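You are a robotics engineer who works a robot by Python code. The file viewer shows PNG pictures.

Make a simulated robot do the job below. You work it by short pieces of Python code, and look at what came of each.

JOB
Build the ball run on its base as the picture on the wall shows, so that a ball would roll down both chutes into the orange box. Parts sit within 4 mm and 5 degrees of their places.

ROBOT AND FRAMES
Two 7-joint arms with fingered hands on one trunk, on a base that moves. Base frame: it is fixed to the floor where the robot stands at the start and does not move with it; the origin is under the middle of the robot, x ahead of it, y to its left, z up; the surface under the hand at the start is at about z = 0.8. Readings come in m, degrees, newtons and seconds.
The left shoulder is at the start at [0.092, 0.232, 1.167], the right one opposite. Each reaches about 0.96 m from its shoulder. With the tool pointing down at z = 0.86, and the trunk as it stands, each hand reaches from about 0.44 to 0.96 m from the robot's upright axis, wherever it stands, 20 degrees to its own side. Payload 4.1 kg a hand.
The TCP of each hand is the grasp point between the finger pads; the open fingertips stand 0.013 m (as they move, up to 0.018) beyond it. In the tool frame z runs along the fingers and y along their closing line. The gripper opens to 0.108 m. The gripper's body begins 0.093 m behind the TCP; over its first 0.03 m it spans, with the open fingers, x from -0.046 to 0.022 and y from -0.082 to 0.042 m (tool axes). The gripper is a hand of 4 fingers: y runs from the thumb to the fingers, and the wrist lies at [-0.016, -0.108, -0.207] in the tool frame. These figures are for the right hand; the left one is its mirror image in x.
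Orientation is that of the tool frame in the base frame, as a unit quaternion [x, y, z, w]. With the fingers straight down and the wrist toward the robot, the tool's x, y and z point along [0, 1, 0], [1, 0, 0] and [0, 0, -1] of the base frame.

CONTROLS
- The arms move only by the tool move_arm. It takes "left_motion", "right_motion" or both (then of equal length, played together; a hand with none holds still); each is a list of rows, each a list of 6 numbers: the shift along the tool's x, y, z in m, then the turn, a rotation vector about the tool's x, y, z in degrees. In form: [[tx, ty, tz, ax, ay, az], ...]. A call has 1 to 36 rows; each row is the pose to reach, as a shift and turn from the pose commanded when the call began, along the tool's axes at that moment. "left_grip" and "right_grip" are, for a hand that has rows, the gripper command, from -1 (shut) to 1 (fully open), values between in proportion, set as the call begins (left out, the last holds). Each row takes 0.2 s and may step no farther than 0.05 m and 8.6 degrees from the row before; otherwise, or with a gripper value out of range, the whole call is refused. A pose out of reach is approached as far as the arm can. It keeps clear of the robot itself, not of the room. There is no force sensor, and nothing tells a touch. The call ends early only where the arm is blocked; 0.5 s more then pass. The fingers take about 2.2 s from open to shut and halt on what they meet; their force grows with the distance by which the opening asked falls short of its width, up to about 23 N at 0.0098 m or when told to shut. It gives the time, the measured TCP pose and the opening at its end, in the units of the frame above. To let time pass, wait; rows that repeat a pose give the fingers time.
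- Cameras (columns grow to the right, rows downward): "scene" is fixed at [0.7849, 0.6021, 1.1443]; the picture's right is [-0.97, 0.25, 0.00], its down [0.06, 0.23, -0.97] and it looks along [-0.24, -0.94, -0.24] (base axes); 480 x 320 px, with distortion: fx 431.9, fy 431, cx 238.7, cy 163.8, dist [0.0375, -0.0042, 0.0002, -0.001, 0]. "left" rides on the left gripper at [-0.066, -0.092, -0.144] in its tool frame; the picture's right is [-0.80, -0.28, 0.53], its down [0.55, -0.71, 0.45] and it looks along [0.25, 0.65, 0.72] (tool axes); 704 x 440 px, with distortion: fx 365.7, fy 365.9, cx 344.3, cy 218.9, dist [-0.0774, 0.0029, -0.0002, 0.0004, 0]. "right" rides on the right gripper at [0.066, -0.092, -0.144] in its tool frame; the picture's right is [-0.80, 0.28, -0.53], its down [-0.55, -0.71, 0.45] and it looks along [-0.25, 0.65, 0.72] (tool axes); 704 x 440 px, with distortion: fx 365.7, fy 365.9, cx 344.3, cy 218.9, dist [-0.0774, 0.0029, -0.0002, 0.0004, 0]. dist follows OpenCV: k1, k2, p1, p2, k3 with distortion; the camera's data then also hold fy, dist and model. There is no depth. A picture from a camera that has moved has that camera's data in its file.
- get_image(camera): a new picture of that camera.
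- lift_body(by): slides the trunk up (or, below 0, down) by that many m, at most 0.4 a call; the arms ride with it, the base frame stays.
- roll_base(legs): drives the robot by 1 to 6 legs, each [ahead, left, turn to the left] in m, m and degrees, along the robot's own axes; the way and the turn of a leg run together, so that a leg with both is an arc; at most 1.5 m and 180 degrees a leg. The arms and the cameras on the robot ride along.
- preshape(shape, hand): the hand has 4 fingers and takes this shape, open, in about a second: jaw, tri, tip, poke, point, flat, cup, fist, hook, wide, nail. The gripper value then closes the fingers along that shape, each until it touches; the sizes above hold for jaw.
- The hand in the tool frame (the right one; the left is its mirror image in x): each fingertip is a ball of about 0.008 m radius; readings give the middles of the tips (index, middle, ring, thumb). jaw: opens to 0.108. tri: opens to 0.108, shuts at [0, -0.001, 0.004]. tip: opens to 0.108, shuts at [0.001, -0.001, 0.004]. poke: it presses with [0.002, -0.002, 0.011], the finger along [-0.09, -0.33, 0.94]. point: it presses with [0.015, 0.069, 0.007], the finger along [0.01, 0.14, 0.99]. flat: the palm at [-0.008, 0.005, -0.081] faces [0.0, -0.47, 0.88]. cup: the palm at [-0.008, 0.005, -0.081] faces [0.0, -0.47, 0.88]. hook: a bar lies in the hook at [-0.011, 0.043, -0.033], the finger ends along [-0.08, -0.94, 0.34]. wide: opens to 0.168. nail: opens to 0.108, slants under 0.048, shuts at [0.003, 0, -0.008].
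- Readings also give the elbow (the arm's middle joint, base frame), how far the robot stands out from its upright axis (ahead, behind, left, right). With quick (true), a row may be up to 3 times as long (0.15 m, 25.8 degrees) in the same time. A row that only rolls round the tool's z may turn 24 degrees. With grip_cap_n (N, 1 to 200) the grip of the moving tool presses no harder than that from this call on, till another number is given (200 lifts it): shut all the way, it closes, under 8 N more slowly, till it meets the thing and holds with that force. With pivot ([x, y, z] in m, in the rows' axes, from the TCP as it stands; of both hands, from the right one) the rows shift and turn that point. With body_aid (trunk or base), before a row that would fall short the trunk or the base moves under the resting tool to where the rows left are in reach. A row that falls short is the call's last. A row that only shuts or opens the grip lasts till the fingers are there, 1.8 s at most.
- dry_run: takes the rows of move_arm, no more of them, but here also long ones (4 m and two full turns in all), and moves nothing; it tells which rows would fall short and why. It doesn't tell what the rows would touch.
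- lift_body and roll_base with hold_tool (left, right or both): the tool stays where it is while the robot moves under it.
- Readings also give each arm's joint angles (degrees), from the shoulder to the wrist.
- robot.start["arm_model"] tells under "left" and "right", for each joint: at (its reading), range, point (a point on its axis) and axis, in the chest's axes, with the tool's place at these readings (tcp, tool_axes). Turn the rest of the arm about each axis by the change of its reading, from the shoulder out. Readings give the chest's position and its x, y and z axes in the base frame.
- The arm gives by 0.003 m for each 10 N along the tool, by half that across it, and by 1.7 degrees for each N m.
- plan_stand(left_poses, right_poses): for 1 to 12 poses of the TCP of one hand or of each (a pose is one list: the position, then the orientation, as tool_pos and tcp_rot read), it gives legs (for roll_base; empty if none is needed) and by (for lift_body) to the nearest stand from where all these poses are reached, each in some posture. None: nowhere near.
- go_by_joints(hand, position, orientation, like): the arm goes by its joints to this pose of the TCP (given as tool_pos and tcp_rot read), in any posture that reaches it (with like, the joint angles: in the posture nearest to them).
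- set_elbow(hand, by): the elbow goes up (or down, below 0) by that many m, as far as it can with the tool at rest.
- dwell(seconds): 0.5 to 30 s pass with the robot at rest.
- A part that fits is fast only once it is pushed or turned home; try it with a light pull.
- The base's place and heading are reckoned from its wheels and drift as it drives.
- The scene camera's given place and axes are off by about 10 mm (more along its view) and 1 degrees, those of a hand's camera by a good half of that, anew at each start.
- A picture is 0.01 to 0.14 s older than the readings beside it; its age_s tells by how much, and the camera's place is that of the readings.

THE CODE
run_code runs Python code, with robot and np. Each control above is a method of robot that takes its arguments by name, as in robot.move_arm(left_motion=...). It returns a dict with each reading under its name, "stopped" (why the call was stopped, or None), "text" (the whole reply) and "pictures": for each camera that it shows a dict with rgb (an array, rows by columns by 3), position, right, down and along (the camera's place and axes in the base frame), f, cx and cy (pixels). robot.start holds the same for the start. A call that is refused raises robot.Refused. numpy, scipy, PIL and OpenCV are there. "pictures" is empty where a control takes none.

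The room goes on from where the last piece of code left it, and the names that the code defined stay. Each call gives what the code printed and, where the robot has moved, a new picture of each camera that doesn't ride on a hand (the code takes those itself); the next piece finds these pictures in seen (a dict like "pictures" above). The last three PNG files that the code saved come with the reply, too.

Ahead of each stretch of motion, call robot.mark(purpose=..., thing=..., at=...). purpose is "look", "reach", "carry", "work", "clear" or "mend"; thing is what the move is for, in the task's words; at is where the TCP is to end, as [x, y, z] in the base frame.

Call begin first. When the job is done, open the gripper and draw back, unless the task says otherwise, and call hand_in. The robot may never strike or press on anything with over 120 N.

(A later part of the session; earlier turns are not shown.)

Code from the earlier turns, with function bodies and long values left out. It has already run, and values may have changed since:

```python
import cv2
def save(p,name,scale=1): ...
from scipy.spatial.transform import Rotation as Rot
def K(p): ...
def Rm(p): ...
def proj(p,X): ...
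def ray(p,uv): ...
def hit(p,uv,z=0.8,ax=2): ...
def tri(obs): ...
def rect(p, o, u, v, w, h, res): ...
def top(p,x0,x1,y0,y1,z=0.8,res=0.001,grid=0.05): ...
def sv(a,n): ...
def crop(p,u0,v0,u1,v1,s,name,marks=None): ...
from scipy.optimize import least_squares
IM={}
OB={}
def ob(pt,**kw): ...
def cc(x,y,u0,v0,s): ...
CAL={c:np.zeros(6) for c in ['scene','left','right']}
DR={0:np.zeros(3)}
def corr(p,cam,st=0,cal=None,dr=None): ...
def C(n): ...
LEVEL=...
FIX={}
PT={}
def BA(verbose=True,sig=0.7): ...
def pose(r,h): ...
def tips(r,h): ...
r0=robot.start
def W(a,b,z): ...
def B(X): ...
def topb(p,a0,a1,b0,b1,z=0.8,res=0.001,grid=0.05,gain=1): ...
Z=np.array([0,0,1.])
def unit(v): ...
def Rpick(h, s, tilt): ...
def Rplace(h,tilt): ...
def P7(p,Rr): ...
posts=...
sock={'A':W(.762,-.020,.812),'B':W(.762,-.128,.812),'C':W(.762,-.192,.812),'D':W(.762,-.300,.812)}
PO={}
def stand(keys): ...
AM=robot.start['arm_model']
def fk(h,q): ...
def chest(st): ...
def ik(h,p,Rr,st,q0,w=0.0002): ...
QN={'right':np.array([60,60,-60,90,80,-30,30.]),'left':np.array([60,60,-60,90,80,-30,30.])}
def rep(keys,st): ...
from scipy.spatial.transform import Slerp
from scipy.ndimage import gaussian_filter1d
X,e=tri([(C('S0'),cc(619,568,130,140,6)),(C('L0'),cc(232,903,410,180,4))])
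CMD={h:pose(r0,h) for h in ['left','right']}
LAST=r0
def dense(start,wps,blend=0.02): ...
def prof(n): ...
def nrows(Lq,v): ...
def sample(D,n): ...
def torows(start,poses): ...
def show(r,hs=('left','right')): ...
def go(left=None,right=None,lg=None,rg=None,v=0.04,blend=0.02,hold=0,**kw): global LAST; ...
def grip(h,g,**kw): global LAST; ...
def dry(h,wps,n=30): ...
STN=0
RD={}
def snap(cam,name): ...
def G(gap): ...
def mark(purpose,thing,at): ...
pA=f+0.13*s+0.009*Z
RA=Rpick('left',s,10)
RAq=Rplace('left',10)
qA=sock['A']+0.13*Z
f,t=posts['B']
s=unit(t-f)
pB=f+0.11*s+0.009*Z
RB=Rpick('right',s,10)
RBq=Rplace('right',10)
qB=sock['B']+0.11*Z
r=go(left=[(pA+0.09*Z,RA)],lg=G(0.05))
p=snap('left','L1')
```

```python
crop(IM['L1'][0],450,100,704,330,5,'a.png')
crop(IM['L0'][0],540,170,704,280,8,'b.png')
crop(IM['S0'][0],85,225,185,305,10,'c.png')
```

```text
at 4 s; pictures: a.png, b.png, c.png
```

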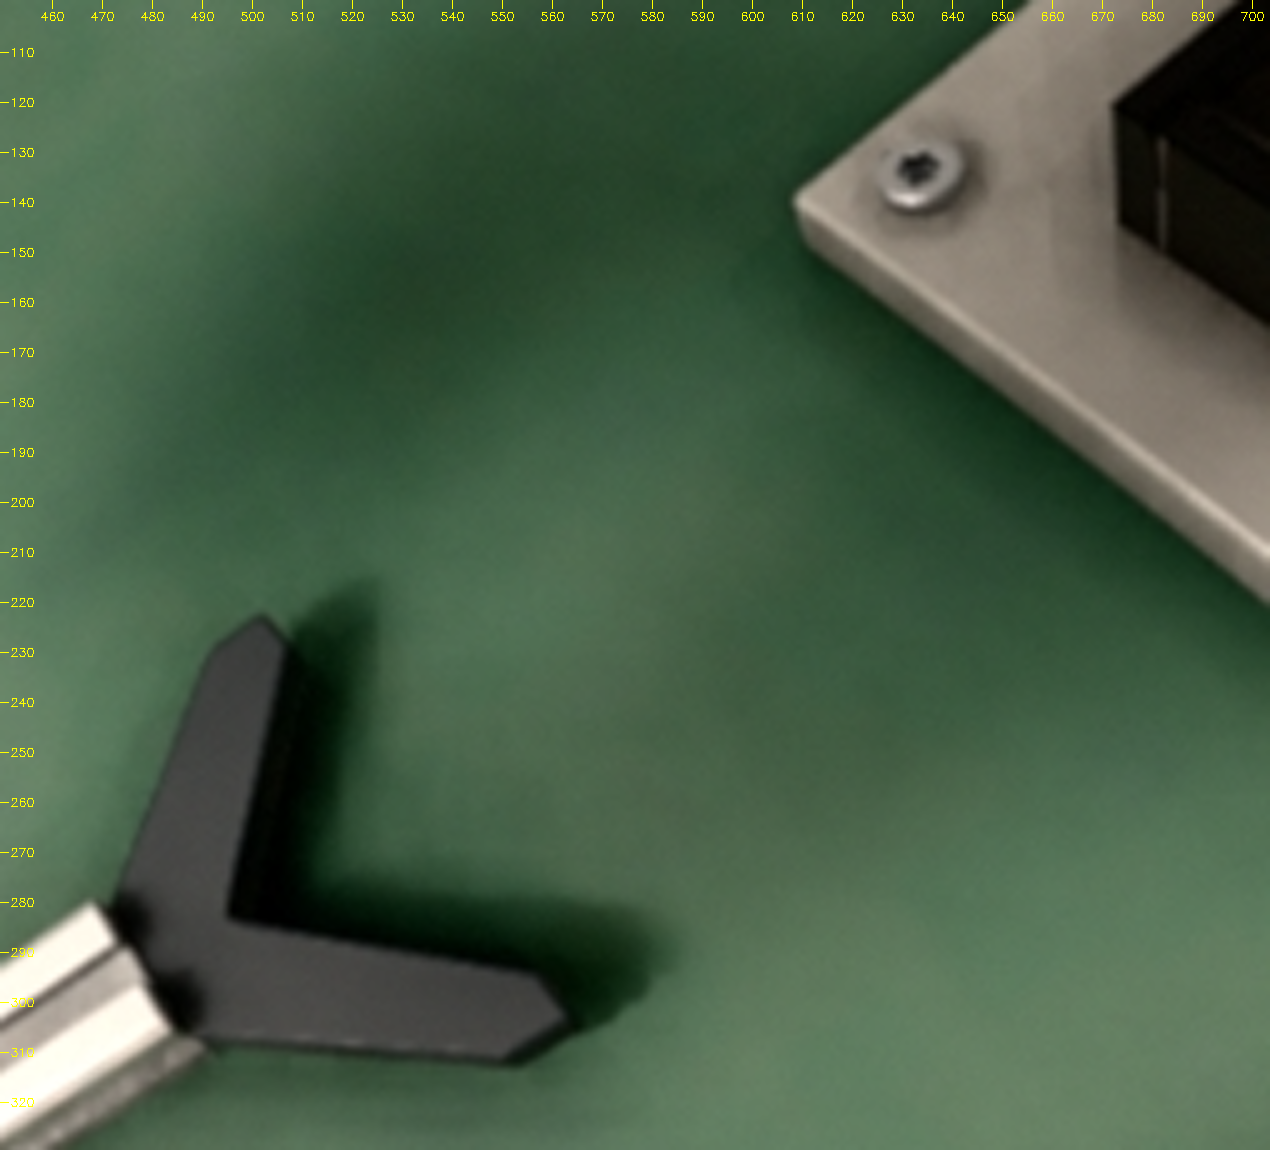

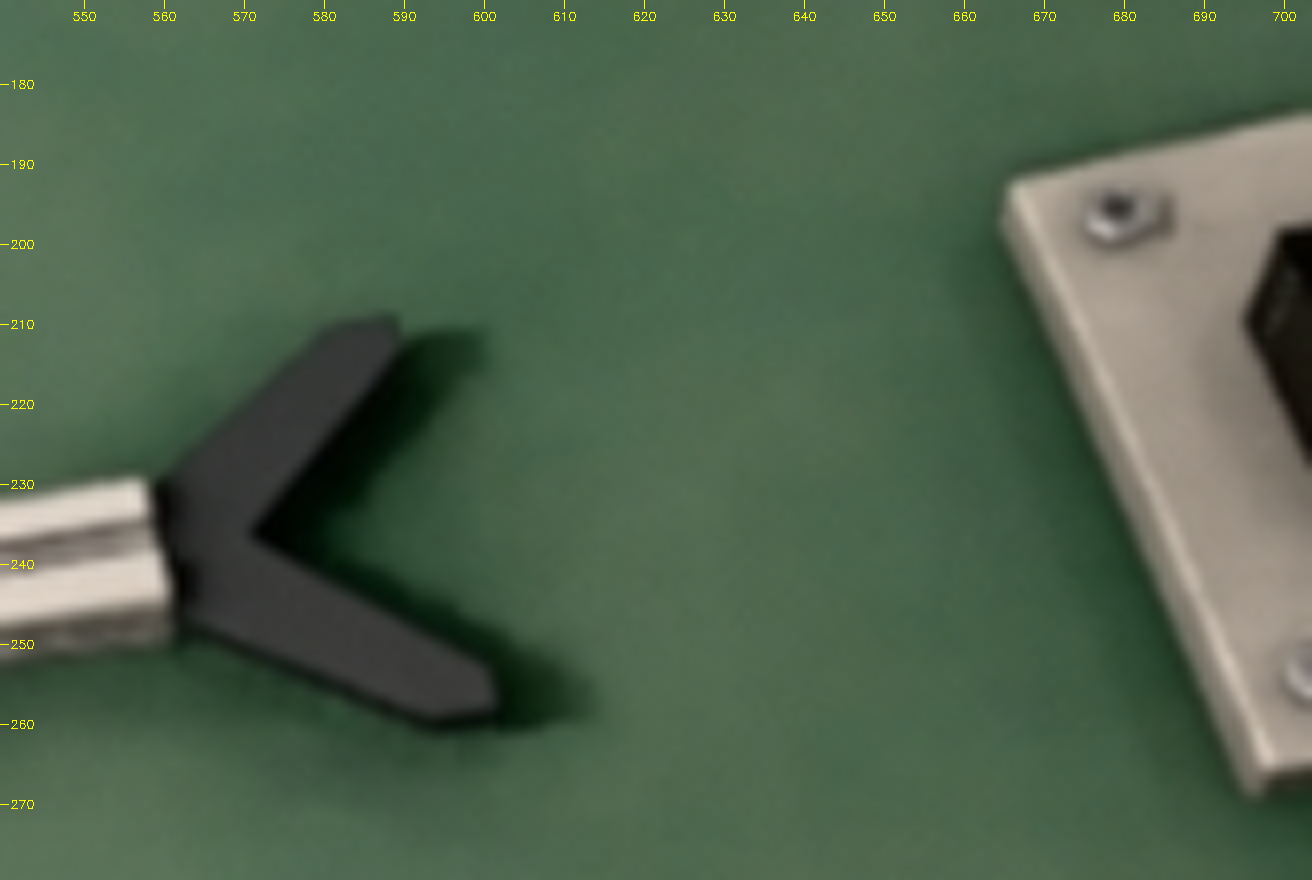

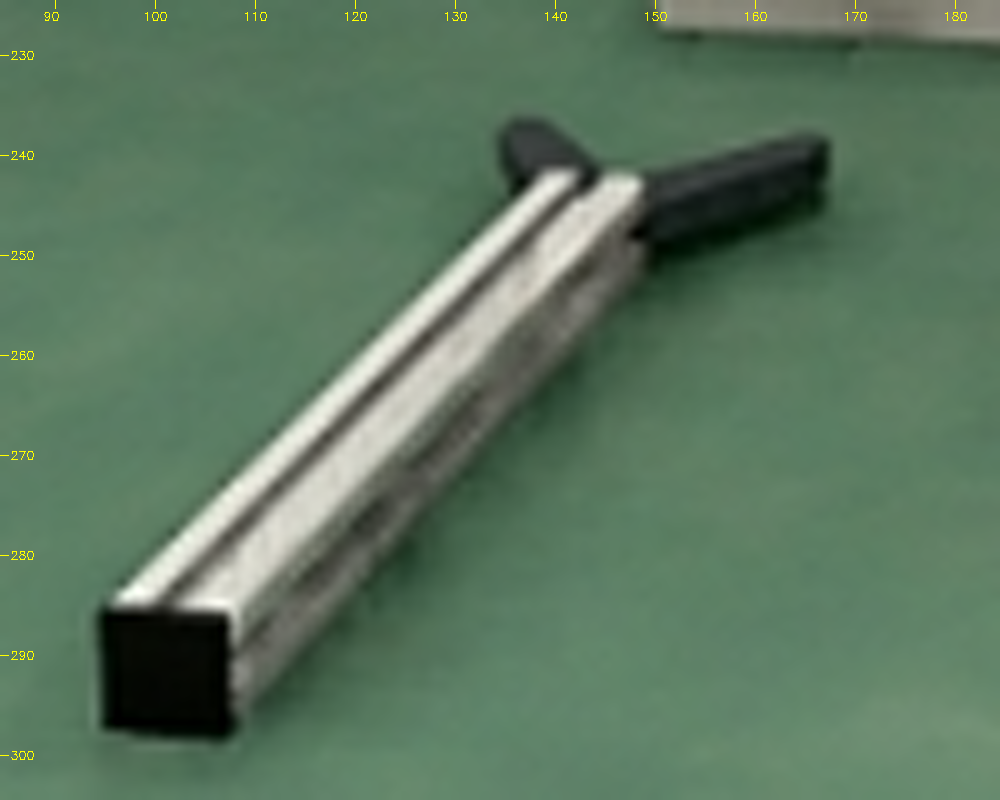

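```python
c1=lambda x,y:cc(x,y,450,100,5); c0=lambda x,y:cc(x,y,540,170,8); cs=lambda x,y:cc(x,y,85,225,10)
ob('scr_f1',L1=c1(918,169),L0=c0(1118,210))
ob('pl_f1',L1=c1(792,200),L0=c0(1008,181))
ob('A_tipf',L1=c1(263,611),L0=c0(394,311),S0=cs(510,119))
ob('A_tipn',L1=c1(569,1020),L0=c0(501,708),S0=cs(828,138))
ob('A_notch',L1=c1(227,917),L0=c0(251,534),R0=cc(805,306,0,0,6))
ob('A_tf',L1=c1(94,902),L0=c0(145,478),S0=cs(543,170),R0=cc(816,248,0,0,6))
ob('A_tn',L1=c1(173,1025),L0=c0(167,597),S0=cs(640,176),R0=cc(738,261,0,0,6))
ob('A_ff',S0=cs(98,607),L0=cc(67,285,410,180,4),L1=(304.0,396.0))
ob('A_fn',S0=cs(230,613),L0=cc(72,337,410,180,4),L1=(307.0,413.2))
LEVEL[3]=['A_tipn','A_tipf','A_notch']; LEVEL.append(['A_tf','A_tn','A_ff','A_fn'])
BA(False)
def rp(keys):
    for k in keys: print(k,B(PT[k]).round(4),{i:np.round(proj(C(i),PT[k])[0]-uv,1).tolist() for i,uv in OB[k].items()})
rp(['scr_f1','pl_f1','A_tipf','A_tipn','A_notch','A_tf','A_tn','A_ff','A_fn'])
print({k:np.round(v,4) for k,v in CAL.items()})
```

```text
scr_f1 [0.7957 0.0033 0.8165] {'S0': [-0.1, -0.7], 'R0': [0.6, 0.2], 'L0': [-0.2, -0.1], 'L1': [0.1, 0.3]}
pl_f1 [0.8048 0.0132 0.8134] {'S0': [-0.2, -0.0], 'R0': [-0.1, 0.1], 'L0': [-0.1, 0.3], 'L1': [-0.0, -0.1]}
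A_tipf [0.8051 0.0926 0.8152] {'S0': [0.4, -0.5], 'R0': [1.5, 0.3], 'L0': [-0.1, 0.1], 'L1': [-0.1, 0.4]}
A_tipn [0.7418 0.0951 0.8152] {'S0': [-0.1, -0.2], 'R0': [-0.9, 0.2], 'L0': [-0.3, -0.3], 'L1': [0.1, -0.2]}
A_notch [0.7747 0.1195 0.8152] {'L1': [0.1, -0.2], 'L0': [-0.2, -0.2], 'R0': [-0.4, 0.2]}
A_tf [0.7841 0.1313 0.8212] {'L1': [0.0, -0.0], 'L0': [-0.1, -0.2], 'S0': [0.1, -0.0], 'R0': [-0.1, 0.1]}
A_tn [0.765  0.1318 0.821 ] {'L1': [-0.1, 0.4], 'L0': [0.6, -0.5], 'S0': [0.3, 0.1], 'R0': [0.4, -0.4]}
A_ff [0.7873 0.2957 0.8211] {'S0': [1.6, 0.4], 'L0': [0.2, 2.3], 'L1': [-1.3, -1.5]}
A_fn [0.7715 0.2951 0.8214] {'S0': [-1.1, 0.1], 'L0': [-0.0, -0.3], 'L1': [0.7, 0.5]}
{'scene': array([-0.0044,  0.0006,  0.0144,  0.0155,  0.0031, -0.0019]), 'left': array([-0.0009,  0.0005, -0.0037,  0.0026,  0.0024, -0.0059]), 'right': array([-0.0018,  0.0029, -0.0066, -0.0062, -0.0042, -0.005 ])}
at 4 s; pictures: none, as the robot has not moved
```

```python
del OB['A_ff'],OB['A_fn']; BA(False); rp(['A_tf','A_tn','pl_f1'])
p=snap('scene','S1'); tl=tips(LAST,'left')
print(B(tl).round(4))
m=np.vstack([proj(p,tl),proj(p,tl-0.008*Z),proj(p,tl-0.012*Z)])
crop(p,90,160,180,225,12,'a.png',m)
```

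```text
A_tf [0.7843 0.1312 0.8208] {'L1': [0.0, -0.1], 'L0': [-0.1, -0.1], 'S0': [0.1, 0.2], 'R0': [-0.2, 0.2]}
A_tn [0.7652 0.1316 0.8206] {'L1': [-0.2, 0.3], 'L0': [0.5, -0.4], 'S0': [0.3, 0.3], 'R0': [0.4, -0.4]}
pl_f1 [0.805  0.013  0.8133] {'S0': [-0.1, -0.0], 'R0': [-0.1, 0.1], 'L0': [-0.1, 0.4], 'L1': [-0.1, -0.2]}
[[0.8087 0.1594 0.9022]
 [0.8099 0.1767 0.9064]
 [0.7708 0.1849 0.9727]
 [0.7441 0.1725 0.9055]]
at 4 s; pictures: a.png
```

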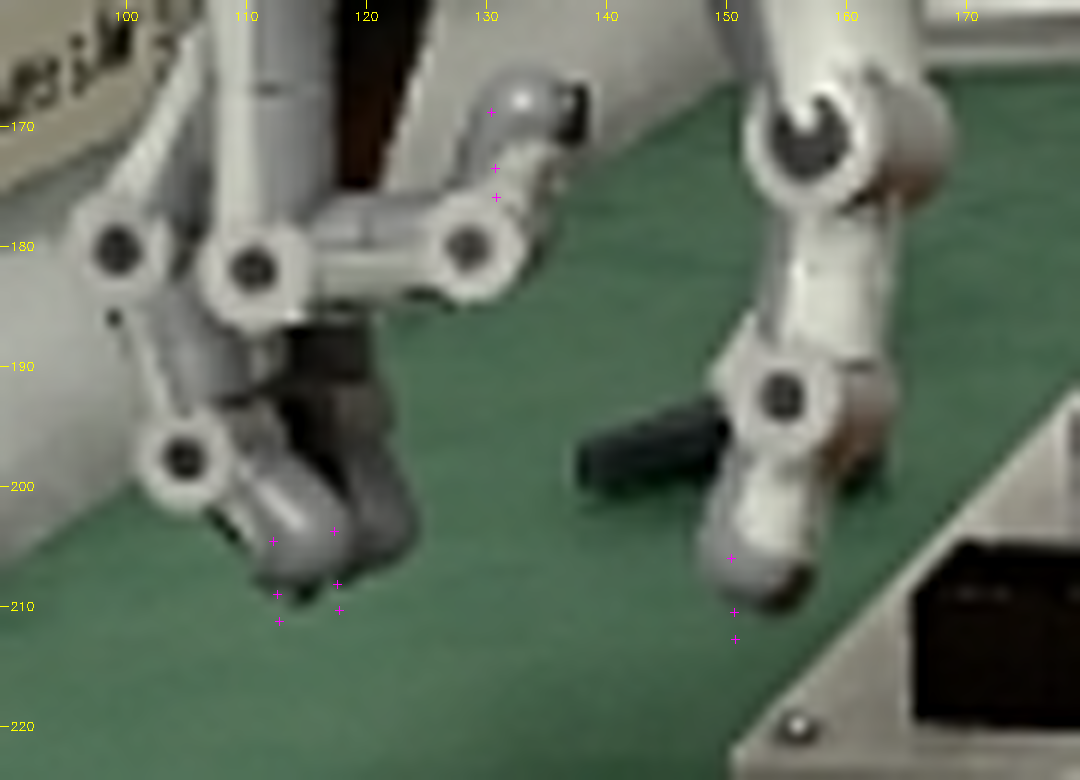

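```python
c=lambda x,y:cc(x,y,90,160,12)
FIX['lth1']=(tl[3],0.0015); ob('lth1',S1=c(752,556))
FIX['lmi1']=(tl[1],0.0015); ob('lmi1',S1=c(300,540))
FIX['lin1']=(tl[0],0.0015); ob('lin1',S1=c(366,521))
BA(False); rp(['A_tf','A_tn','pl_f1','lth1','lmi1','lin1','lth0','rth0'])
for k in FIX: print(k,(B(PT[k]-FIX[k][0])*1e3).round(1))
print({k:np.round(v,4) for k,v in CAL.items()})
crop(C('L1'),270,180,410,400,5,'a.png',proj(C('L1'),tl))
```

```text
A_tf [0.7868 0.1326 0.8197] {'L1': [0.0, -0.1], 'L0': [-0.2, -0.1], 'S0': [0.2, 0.2], 'R0': [-0.2, 0.2]}
A_tn [0.7675 0.1331 0.8196] {'L1': [-0.2, 0.3], 'L0': [0.5, -0.4], 'S0': [0.5, 0.3], 'R0': [0.3, -0.3]}
pl_f1 [0.8076 0.0138 0.8122] {'S0': [-0.1, 0.0], 'R0': [-0.0, 0.2], 'L0': [0.0, 0.3], 'L1': [-0.1, -0.1]}
lth1 [0.744  0.1726 0.9052] {'S1': [-0.0, -0.1]}
lmi1 [0.8096 0.1767 0.906 ] {'S1': [-0.1, -0.1]}
lin1 [0.8079 0.159  0.9026] {'S1': [-0.3, 0.2]}
lth0 [0.5722 0.222  1.114 ] {'S0': [0.1, -0.0]}
rth0 [ 0.5533 -0.3333  1.0942] {'S0': [0.2, -0.1]}
lth0 [ 0.6  0.1 -0.2]
rth0 [ 0.5  0.  -0.2]
lth1 [-0.1  0.1 -0.3]
lmi1 [-0.3  0.  -0.4]
lin1 [-0.8 -0.5  0.4]
{'scene': array([-0.006 ,  0.0005,  0.0088,  0.0145,  0.0031,  0.0006]), 'left': array([-0.0026,  0.0005, -0.0018,  0.0047,  0.004 , -0.0085]), 'right': array([-0.0012,  0.0025, -0.0067, -0.0062, -0.0024, -0.0048])}
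at 4 s; pictures: a.png
```

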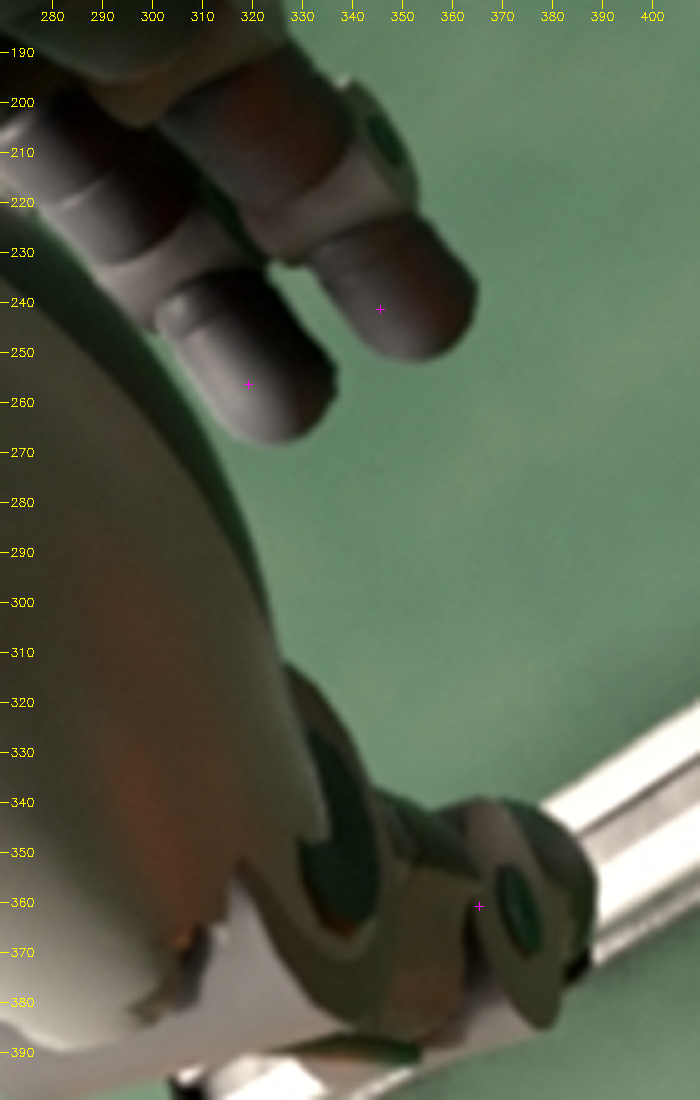

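```python
c=lambda x,y:cc(x,y,270,180,5)
ob('lin1',L1=c(413,297)); ob('lmi1',L1=c(274,377)); ob('lth1',L1=c(515,882))
t0l,t0r=tips(r0,'left'),tips(r0,'right')
FIX['lin0']=(t0l[0],0.0015); ob('lin0',L0=(336.0,202.8))
FIX['lmi0']=(t0l[1],0.0015); ob('lmi0',L0=(312.3,219.0))
FIX['rin0']=(t0r[0],0.0015); ob('rin0',R0=(360.0,198.0))
FIX['rmi0']=(t0r[1],0.0015); ob('rmi0',R0=(382.6,214.2))
BA(False); rp(['A_tf','A_tn','pl_f1','scr_f1','scr_n2','lth1','lmi1','lin1','lth0','rth0'])
for k in FIX: print(k,(B(PT[k]-FIX[k][0])*1e3).round(1))
print({k:np.round(v,4) for k,v in CAL.items()})
sv(topb(C('L1'),0.72,0.84,0.05,0.33,PT['A_tf'][2],0.0002,0.01),'b.png')
```

```text
A_tf [0.7873 0.1348 0.8213] {'L1': [0.1, -0.1], 'L0': [-0.3, -0.1], 'S0': [0.1, 0.2], 'R0': [-0.2, 0.1]}
A_tn [0.7679 0.1353 0.8212] {'L1': [-0.1, 0.2], 'L0': [0.3, -0.3], 'S0': [0.4, 0.3], 'R0': [0.3, -0.4]}
pl_f1 [0.8085 0.0151 0.8136] {'S0': [-0.2, 0.0], 'R0': [0.0, 0.3], 'L0': [0.2, 0.2], 'L1': [-0.1, 0.0]}
scr_f1 [0.7992 0.0051 0.8166] {'S0': [-0.1, -0.6], 'R0': [0.8, 0.4], 'L0': [0.1, -0.1], 'L1': [-0.0, 0.6]}
scr_n2 [ 0.729  -0.3286  0.8165] {'S0': [-0.0, -0.4], 'R0': [-0.0, -0.0]}
lth1 [0.7449 0.172  0.9054] {'S1': [-0.1, -0.1], 'L1': [0.0, 0.1]}
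lmi1 [0.8103 0.177  0.9068] {'S1': [-0.0, -0.1], 'L1': [0.1, 0.0]}
lin1 [0.8087 0.1585 0.903 ] {'S1': [-0.1, 0.3], 'L1': [-0.0, 0.1]}
lth0 [0.5716 0.222  1.1145] {'S0': [-0.0, 0.0]}
rth0 [ 0.553  -0.3333  1.0947] {'S0': [0.1, 0.1]}
lth0 [-0.  -0.   0.3]
rth0 [ 0.2 -0.   0.4]
lth1 [ 0.8 -0.5 -0.1]
lmi1 [0.4 0.2 0.3]
lin1 [-0.  -0.9  0.7]
lin0 [-1.  -0.8 -1.4]
lmi0 [-0.5 -0.6 -0.9]
rin0 [-0.2  0.1 -0.2]
rmi0 [0.1 0.5 0.1]
{'scene': array([-0.0048,  0.0015,  0.0062,  0.0162,  0.0016,  0.004 ]), 'left': array([-0.0058,  0.0018, -0.0036,  0.0082,  0.0031, -0.0103]), 'right': array([ 0.0011,  0.003 , -0.0093, -0.0028, -0.0035, -0.0054])}
at 4 s; pictures: b.png
```

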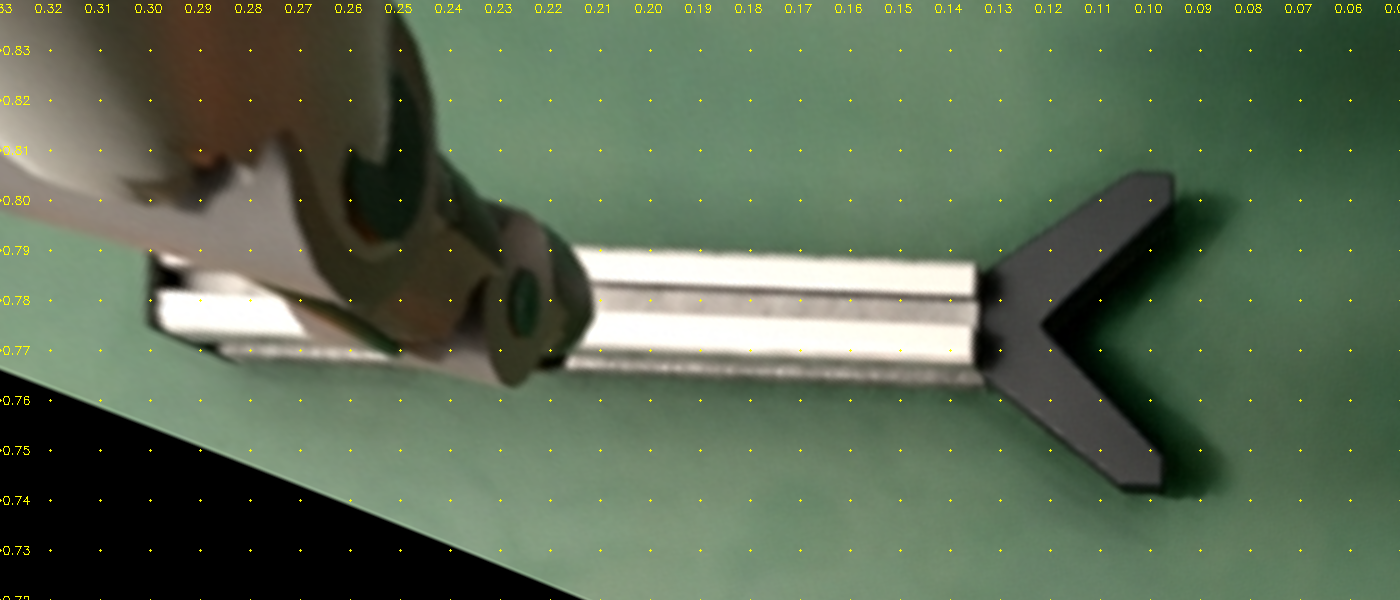

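```python
ZT=0.801
f,t=W(.7835,.300,ZT+.01),W(.7775,.135,ZT+.01); posts['A']=(f,t); s=unit(t-f)
pA=f+0.13*s+0.0068*Z; RA=Rpick('left',s,10)
mark('reach','longest post',pA)
go(left=[(pA,RA)],v=0.025)
snap('left','L2')
grip('left',-1)
p=snap('left','L3'); save(p,'a.png',2)
p=snap('scene','S2'); crop(p,80,190,200,310,8,'b.png',proj(p,tips(LAST,'left')))
```

```text
t 5.4 stopped: None
left at [0.7775 0.1703 0.819 ] err mm [-1.3  0.2  1.2] deg [ 0.06 -0.03 -0.08] gap 0.0483 q [83.2, 6.3, -88.3, 55.2, 52.4, -54.1, 54.3] elb [0.37 0.31 1.09]
t 7.1 stopped: None
left at [0.7776 0.1702 0.8193] err mm [-1.1  0.1  1.5] deg [ 0.06 -0.03 -0.08] gap 0.016 q [83.2, 6.3, -88.3, 55.2, 52.3, -54.1, 54.3] elb [0.37 0.31 1.09]
[[-0.0098, 0.0124, 0.0038], [0.0102, 0.012, 0.0049], [0.0277, -0.0067, -0.0602], [0.0009, -0.0226, 0.0039]]
at 7 s; pictures: scene, a.png, b.png
```

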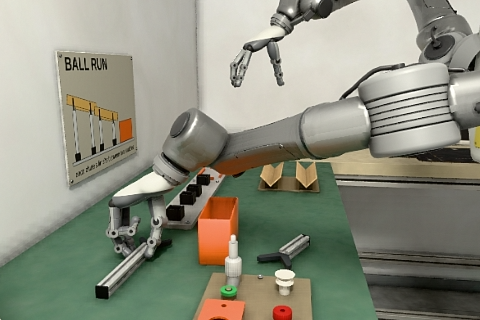

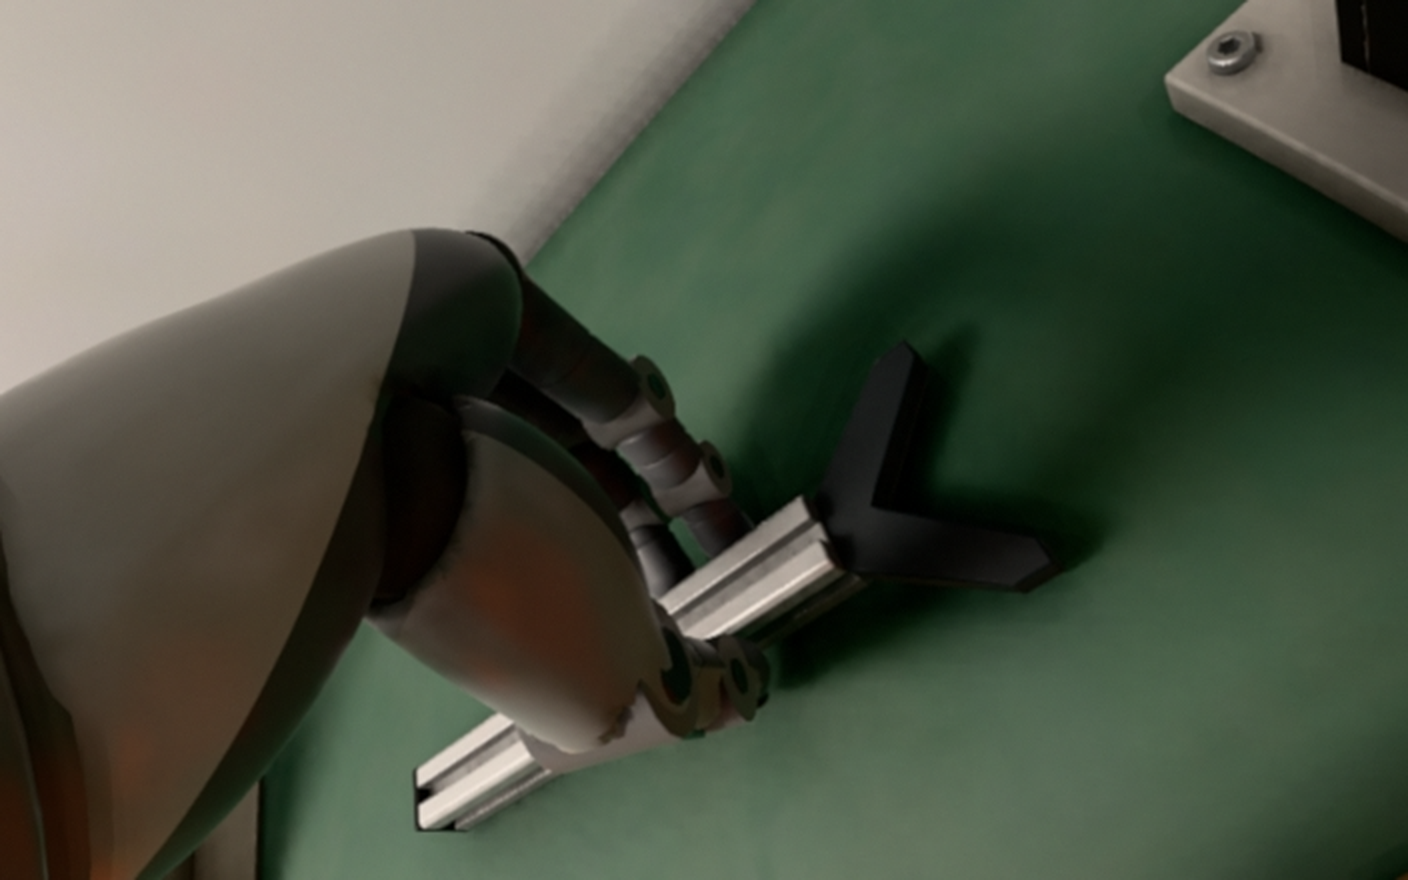

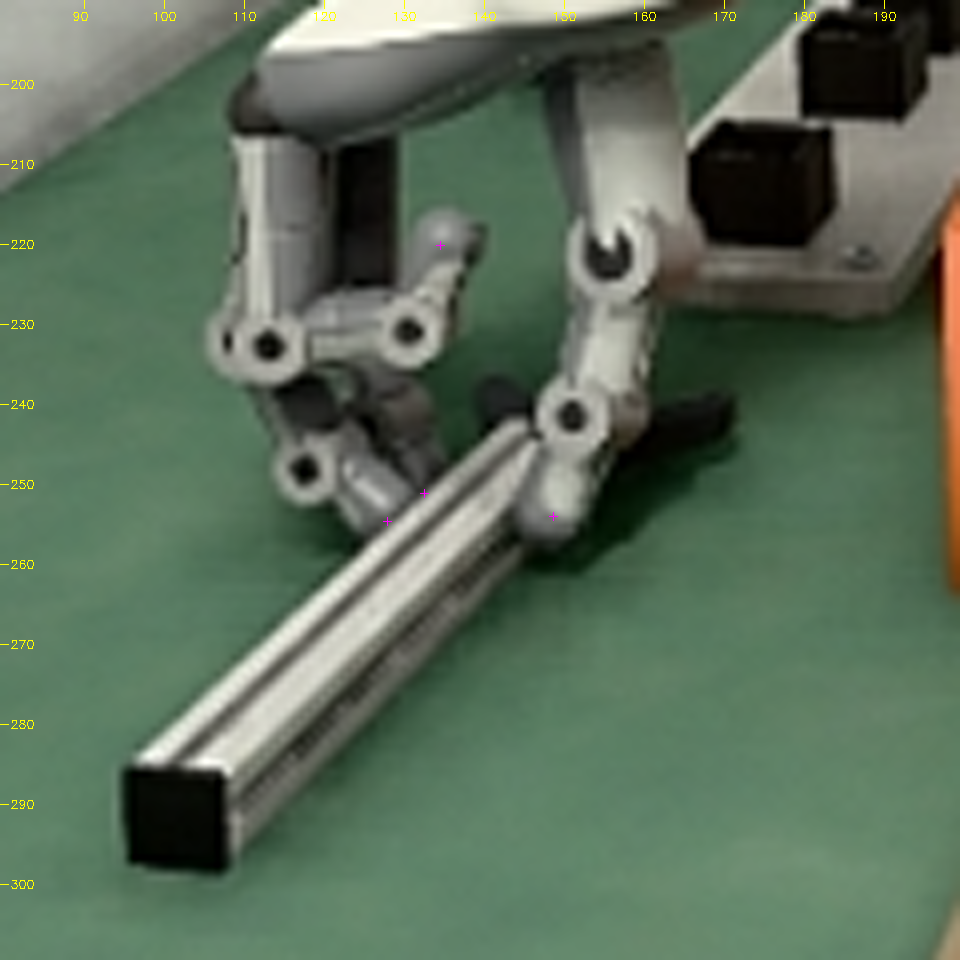

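```python
def gam(p,g):
    q=dict(p); q['rgb']=(255*(p['rgb']/255.)**(1/g)).astype(np.uint8); return q
crop(C('L2'),390,0,704,310,4,'a.png',proj(C('L2'),[PT[k] for k in ['scr_f1','pl_f1','A_tipf','A_tipn','A_notch','A_tf','A_tn']]))
# average a few still pictures to cut the grain
def snapavg(cam,name,n=6):
    acc=[]
    for i in range(n):
        r=robot.get_image(camera=cam); acc.append(r['pictures'][cam]['rgb'].astype(float))
    p=dict(r['pictures'][cam]); p['rgb']=np.mean(acc,0).round().astype(np.uint8); IM[name]=(p,cam,STN); RD[name]=r; return C(name)
p=snapavg('right','R1')
print(p['position']-C('R0')['position'])
crop(gam(p,2.2),140,90,290,240,7,'b.png')
```

```text
[ 0.00040551 -0.00010565  0.00040713]
at 7 s; pictures: a.png, b.png
```

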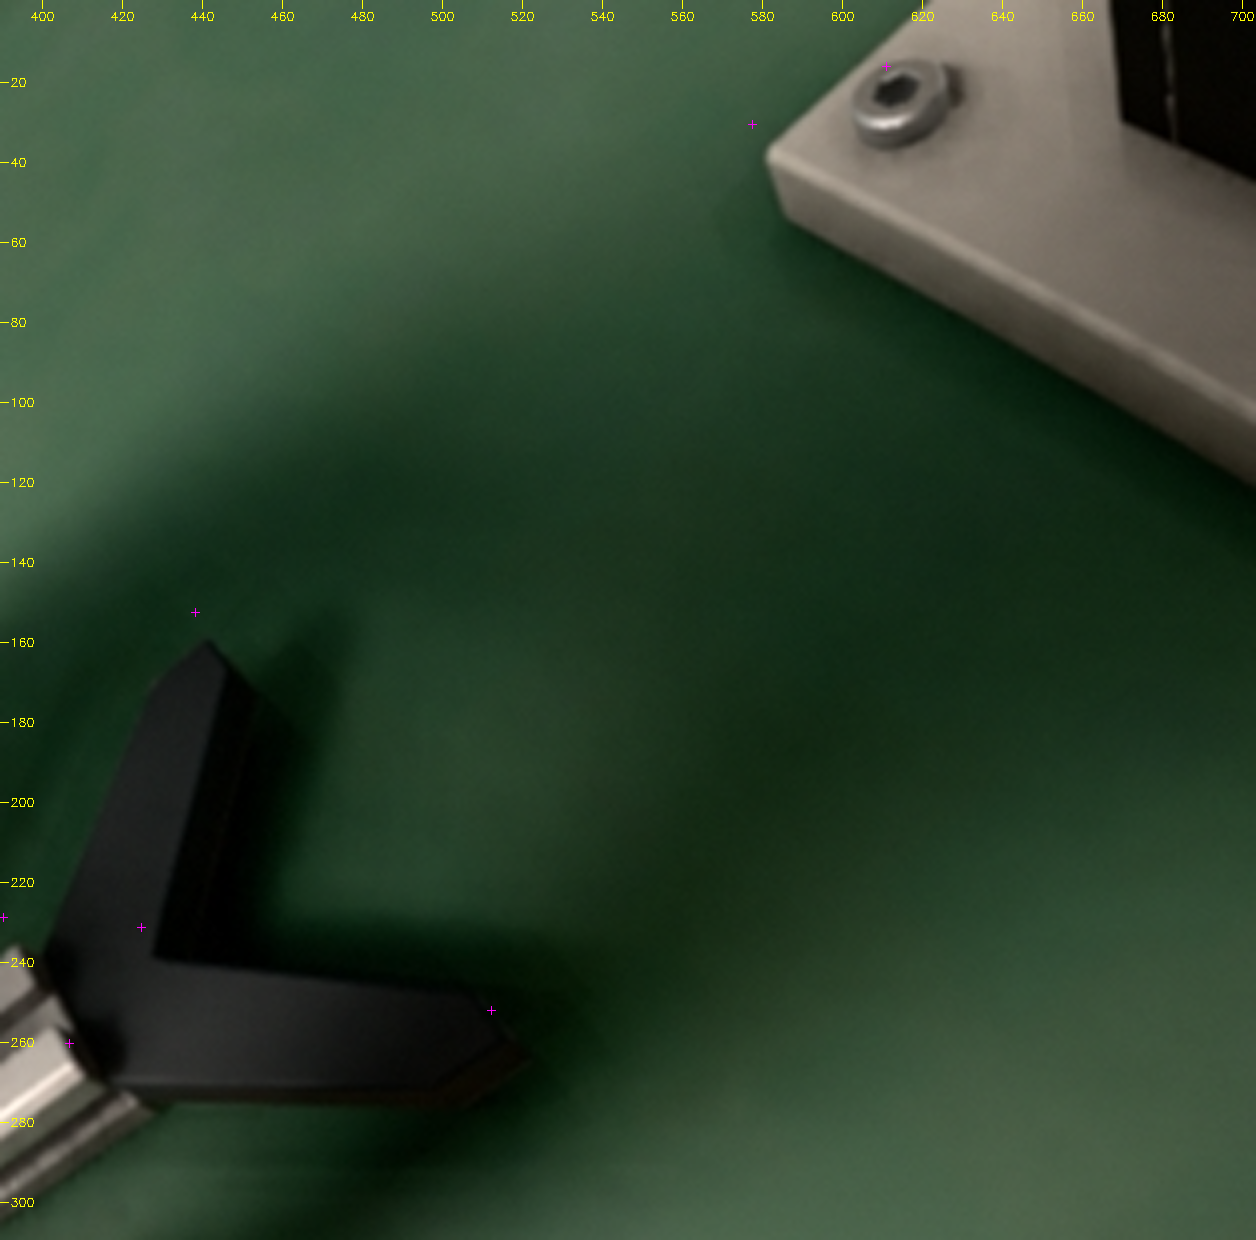

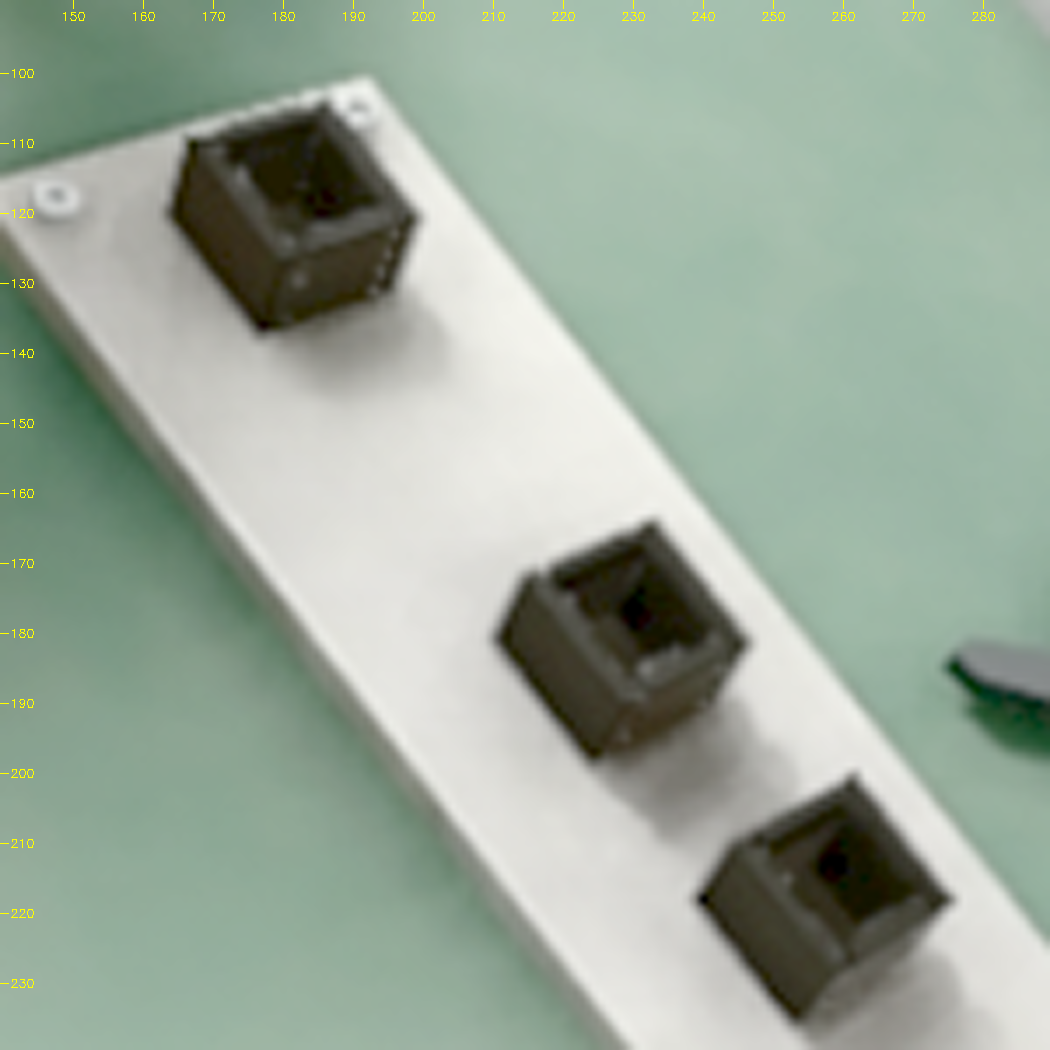

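```python
c=lambda x,y:cc(x,y,390,0,4)
ob('scr_f1',L2=c(896,91)); ob('pl_f1',L2=c(765,153)); ob('A_tipf',L2=c(208,638)); ob('A_tipn',L2=c(505,1037)); ob('A_notch',L2=c(153,958)); ob('A_tf',L2=c(19,943)); ob('A_tn',L2=c(85,1072))
BA(False); rp(['A_tf','A_tn','A_notch','A_tipf','pl_f1','scr_f1','scr_n2','lth1','lmi1','lin1','lth0','rth0'])
for k in FIX: print(k,(B(PT[k]-FIX[k][0])*1e3).round(1))
print({k:np.round(v,4) for k,v in CAL.items()})
for n in ['L1','L2','L3']:
    p=IM[n][0]; r=RD[n]; tp,tR=pose(r,'left'); print(n,p['age_s'],(tR.T@(p['position']-tp)).round(4),(tR.T@p['along']).round(4),r['chest position'],r['robot x, y, heading'])
```

```text
A_tf [0.7871 0.1339 0.8174] {'L1': [0.8, 0.9], 'L0': [-1.1, -0.4], 'S0': [-0.1, 0.7], 'R0': [-0.4, -0.3], 'L2': [-0.0, -1.0]}
A_tn [0.7671 0.1343 0.8172] {'L1': [0.5, 1.5], 'L0': [-0.4, -0.3], 'S0': [0.4, 0.9], 'R0': [-0.3, -0.8], 'L2': [-0.1, -1.4]}
A_notch [0.7773 0.1218 0.8112] {'L1': [0.3, 1.1], 'L0': [-1.3, -0.2], 'R0': [-0.9, -0.1], 'L2': [0.1, -1.6]}
A_tipf [0.809  0.094  0.8114] {'S0': [0.2, -0.0], 'R0': [1.8, 0.3], 'L0': [-0.6, -0.4], 'L1': [0.4, 1.7], 'L2': [-0.1, -0.4]}
pl_f1 [0.8086 0.0119 0.8108] {'S0': [0.1, -0.3], 'R0': [0.6, 0.6], 'L0': [0.7, -0.3], 'L1': [0.6, 1.8], 'L2': [-0.8, -0.3]}
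scr_f1 [0.7994 0.0016 0.8144] {'S0': [0.1, -1.2], 'R0': [1.6, 0.6], 'L0': [0.8, -0.9], 'L1': [0.4, 1.9], 'L2': [-0.5, 0.1]}
scr_n2 [ 0.7298 -0.3318  0.8142] {'S0': [-0.1, -0.3], 'R0': [-0.0, 0.0]}
lth1 [0.7446 0.1714 0.9046] {'S1': [-0.4, -0.3], 'L1': [-0.0, 0.2]}
lmi1 [0.811  0.1766 0.9063] {'S1': [-0.4, -0.8], 'L1': [0.2, 0.3]}
lin1 [0.8096 0.1576 0.9024] {'S1': [-0.5, -0.4], 'L1': [0.1, 0.3]}
lth0 [0.57   0.2216 1.1166] {'S0': [-0.3, 0.4]}
rth0 [ 0.5534 -0.3333  1.0958] {'S0': [0.2, 0.5]}
lth0 [-1.6 -0.3  2.4]
rth0 [ 0.6 -0.   1.5]
lth1 [ 0.5 -1.1 -0.9]
lmi1 [ 1.1 -0.2 -0.1]
lin1 [ 0.9 -1.8  0.1]
lin0 [ 0.  -1.4 -1. ]
lmi0 [ 0.3 -0.9 -0.5]
rin0 [-0.4 -0.9 -0.4]
rmi0 [-0.  -0.5 -0. ]
{'scene': array([ 0.0007, -0.001 , -0.0015,  0.0139, -0.0028, -0.0037]), 'left': array([-0.0049, -0.0029, -0.008 , -0.0077,  0.0009, -0.0108]), 'right': array([ 0.0012,  0.0031, -0.0097, -0.007 , -0.0016, -0.0109])}
Traceback (most recent call last):
  File "code19", line 8, in <module>
    p=IM[n][0]; r=RD[n]; tp,tR=pose(r,'left'); print(n,p['age_s'],(tR.T@(p['position']-tp)).round(4),(tR.T@p['along']).round(4),r['chest position'],r['robot x, y, heading'])
                               ~~~~^^^^^^^^^^
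  File "code6", line 2, in pose
    def pose(r,h): return np.array(r[h+'_tool_pos']),Rot.from_quat(r[h+'_tcp_rot']).as_matrix()
                                   ~^^^^^^^^^^^^^^^
KeyError: 'left_tool_pos'
at 7 s; pictures: none, as the robot has not moved
```

```python
print(RD['L2'].keys())
tp,tR=pose(LAST,'left')
for n in ['L2','L3']:
    p=IM[n][0]; print(n,p['age_s'],p['position'],p['along'],(tR.T@(p['position']-tp)).round(4),(tR.T@p['along']).round(4),(tR.T@p['right']).round(4))
tp0,tR0=pose(r0,'left'); p=IM['L0'][0]; print((tR0.T@(p['position']-tp0)).round(4),(tR0.T@p['along']).round(4),(tR0.T@p['right']).round(4))
print(IM['L1'][0]['position'],IM['L1'][0]['along'],IM['L1'][0]['age_s'])
print(LAST['text'])
p=snapavg('left','L4'); print(IM['L4'][0]['position'],IM['L4'][0]['along'])
a=np.hstack([IM[n][0]['rgb'][0:70,570:704] for n in ['L2','L3','L4']]); sv(cv2.resize(a,None,fx=3,fy=3,interpolation=cv2.INTER_CUBIC),'a.png')
```

```text
dict_keys(['stopped', 'text', 'taken', 'pictures'])
L2 0.019 [ 0.6626 -0.1862  0.948 ] [ 0.7425  0.0656 -0.6667] [-0.066  -0.0911 -0.1425] [0.2494 0.6458 0.7217] [-0.7992 -0.2835  0.5299]
L3 0.024 [ 0.6628 -0.1861  0.9482] [ 0.7429  0.0652 -0.6663] [-0.0658 -0.091  -0.1426] [0.2492 0.6464 0.7213] [-0.7993 -0.2831  0.5299]
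[-0.0662 -0.0924 -0.1429] [0.2472 0.6499 0.7186] [-0.798  -0.2842  0.5316]
[ 0.6617 -0.1885  1.0393] [ 0.7454  0.0633 -0.6637] 0.014
clock: 7.1
left_tool_pos: [0.7831, -0.143, 0.8193]
left_tcp_rot: [0.839, 0.536, 0.074, -0.047]
left_finger_gap: 0.016
left_shape: tri
left_fingertips: [[-0.0098, 0.0124, 0.0038], [0.0102, 0.012, 0.0049], [0.0277, -0.0067, -0.0602], [0.0009, -0.0226, 0.0039]]
left_joint angles: [83.2, 6.3, -88.3, 55.2, 52.3, -54.1, 54.3]
left_elbow: [0.4583, 0.1476, 1.0889]
right_tool_pos: [0.4426, -0.5136, 1.0964]
right_tcp_rot: [0.707, 0.707, 0.0, -0.001]
right_finger_gap: 0.1074
right_shape: jaw
right_fingertips: [[0.0094, 0.0615, 0.0034], [-0.0096, 0.0617, 0.0043], [-0.0278, 0.0623, 0.0], [-0.0071, -0.0609, 0.0019]]
right_joint angles: [39.7, 136.0, -43.4, 131.7, 107.9, -35.4, 25.3]
right_elbow: [-0.0034, -0.5218, 1.3856]
left joints allow a turn about the tool's z of: [30.0, -40.0]
trunk travel left (down, up): [-0.65, 0.29]
robot x, y, heading: [0.0005, 0.0029, 0.1]
stands out: [0.838, 0.289, 0.311, 0.609]
chest position: [0.0033, -0.003, 1.1412]
chest axes: [[1.0, 0.0, -0.0034], [0.0, 1.0, 0.0025], [0.0034, -0.0025, 1.0]]
[ 0.6628 -0.1861  0.9482] [ 0.7429  0.0652 -0.6663]
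at 7 s; pictures: a.png
```

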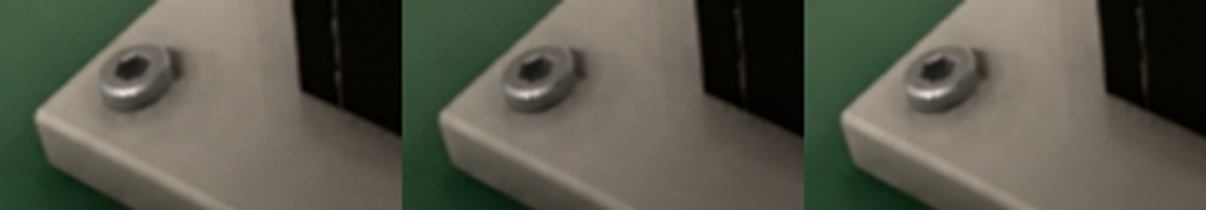

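```python
PE={}  # per picture pose error
def corr(p,cam,st=0,cal=None,dr=None,pe=None):
    cal=CAL if cal is None else cal; dr=DR if dr is None else dr
    e=cal[cam]+(0 if pe is None else pe); Rc=Rm(p).T
    pos=p['position']+Rc@e[:3]; Rn=Rc@Rot.from_rotvec(e[3:]).as_matrix()
    if cam!='scene' and st!=0:
        d=dr[st]; Rz=Rot.from_rotvec([0,0,d[2]]).as_matrix(); pos=Rz@pos+np.array([d[0],d[1],0]); Rn=Rz@Rn
    q=dict(p); q['position']=pos; q['right'],q['down'],q['along']=Rn.T; return q
def C(n): return corr(*IM[n],pe=PE.get(n))
def BA(verbose=False,sig=0.5,ps=(0.001,0.003)):
    names=[k for k in OB if len(OB[k])>=2 or k in FIX]
    sts=[s for s in DR if s!=0]
    per={}
    for j,k in enumerate(names):
        for i,uv in OB[k].items(): per.setdefault(i,[]).append((j,uv))
    hi=[i for i in per if IM[i][1]!='scene']
    X0=[PT[k] if k in PT else (FIX[k][0] if k in FIX else tri([(C(i),uv) for i,uv in OB[k].items()])[0]) for k in names]
    x0=np.concatenate([CAL['scene'],CAL['left'],CAL['right']]+[DR[s] for s in sts]+[PE.get(i,np.zeros(6)) for i in hi]+X0)
    n1=18+3*len(sts); n0=n1+6*len(hi)
    def un(x):
        cal={'scene':x[:6],'left':x[6:12],'right':x[12:18]}; dr={0:np.zeros(3)}
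        for j,s in enumerate(sts): dr[s]=x[18+3*j:21+3*j]
        return cal,dr,{i:x[n1+6*j:n1+6*j+6] for j,i in enumerate(hi)},x[n0:].reshape(-1,3)
    def f(x):
        cal,dr,pe,X=un(x); r=[]
        for i,l in per.items():
            q=corr(*IM[i],cal=cal,dr=dr,pe=pe.get(i)); e=proj(q,X[[a for a,b in l]])-np.array([b for a,b in l]); r.append(e.ravel()/sig)
        r.append(cal['scene']/np.array([.007,.007,.012,.012,.012,.012]))
        for c in ['left','right']: r.append(cal[c]/np.array([.004,.004,.006,.007,.007,.007]))
        for s in sts: r.append(dr[s]/np.array([.02,.02,.03]))
        for i in hi: r.append(pe[i]/np.repeat(ps,3))
        for g in LEVEL:
            z=np.array([X[names.index(k),2] for k in g if k in names])
            if len(z)>1: r.append((z-z.mean())/0.0005)
        for k,(xyz,s) in FIX.items():
            if k in names: r.append((X[names.index(k)]-xyz)/s)
        return np.concatenate(r)
    s=least_squares(f,x0,loss='soft_l1',f_scale=2.0,x_scale=0.01,max_nfev=25)
    cal,dr,pe,X=un(s.x); CAL.update(cal); DR.update(dr); PE.update(pe)
    for k,x in zip(names,X): PT[k]=x
    print('cost',round(s.cost,1),{c:(np.round(CAL[c][:3]*1e3,1).tolist(),np.round(np.degrees(CAL[c][3:]),2).tolist()) for c in CAL})
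    if verbose:
        for i in hi: print(' ',i,np.round(PE[i][:3]*1e3,1),np.round(np.degrees(PE[i][3:]),2))
        for s_ in sts: print('drift',s_,np.round(DR[s_][:2]*1e3,1),np.round(np.degrees(DR[s_][2]),2))
BA(True); rp(['A_tf','A_tn','A_notch','pl_f1','scr_f1','scr_n2'])
for k in FIX: print(k,(B(PT[k]-FIX[k][0])*1e3).round(1))
for n,q in (('L0',r0),('L3',LAST)):
    a,b,_=fk('left',q['left_joint angles']); Rc=np.array(q['chest axes']).T; tp,tR=pose(q,'left')
    print(n,(Rc@a+q['chest position']-tp).round(4),np.degrees(Rot.from_matrix(Rc@b@tR.T).as_rotvec()).round(2))
```

```text
cost 27.1 {'scene': ([-4.6, 1.0, 4.9], [0.88, 0.11, 0.05]), 'left': ([-5.8, -0.2, -4.2], [0.11, 0.0, -0.27]), 'right': ([1.6, 2.5, -9.0], [-0.2, -0.34, -0.28])}
  R0 [ 0.1  0.1 -0.2] [-0.04 -0.06 -0.05]
  L0 [-0.3 -0.2 -0.6] [ 0.05  0.06 -0.07]
  L1 [0.8 0.9 0.6] [-0.14  0.03 -0.02]
  L2 [-0.8 -0.6 -0.1] [ 0.1  -0.08  0.04]
A_tf [0.7864 0.1356 0.8205] {'L1': [0.2, -0.2], 'L0': [-0.2, -0.0], 'S0': [0.1, 0.2], 'R0': [-0.0, 0.2], 'L2': [-0.2, 0.1]}
A_tn [0.767  0.1362 0.8202] {'L1': [-0.0, 0.4], 'L0': [0.4, -0.1], 'S0': [0.4, 0.4], 'R0': [0.4, -0.3], 'L2': [-0.1, -0.2]}
A_notch [0.7766 0.1239 0.8147] {'L1': [-0.1, 0.1], 'L0': [-0.5, 0.2], 'R0': [-0.6, 0.0], 'L2': [0.2, -0.4]}
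pl_f1 [0.8074 0.016  0.8125] {'S0': [-0.1, 0.2], 'R0': [-0.2, 0.3], 'L0': [0.0, 0.4], 'L1': [0.1, 0.0], 'L2': [-0.2, -0.2]}
scr_f1 [0.7983 0.0061 0.816 ] {'S0': [-0.1, -0.7], 'R0': [0.7, 0.1], 'L0': [-0.1, -0.2], 'L1': [-0.1, 0.1], 'L2': [0.2, 0.2]}
scr_n2 [ 0.7284 -0.3282  0.8157] {'S0': [-0.1, -0.4], 'R0': [-0.1, -0.0]}
lth0 [-0.  -0.   0.5]
rth0 [ 0.3 -0.   0.5]
lth1 [ 0.4 -0.1 -0.6]
lmi1 [ 0.   0.6 -0.3]
lin1 [-0.5 -0.7  0.2]
lin0 [-0.2 -0.5 -0.5]
lmi0 [ 0.3 -0.2  0.1]
rin0 [-0.3  0.2 -0.3]
rmi0 [0.  0.7 0. ]
L0 [-0.0029  0.0012  0.0015] [-0.1  -0.17 -0.18]
L3 [-0.0031  0.001   0.004 ] [-0.08 -0.12  0.04]
at 7 s; pictures: none, as the robot has not moved
```

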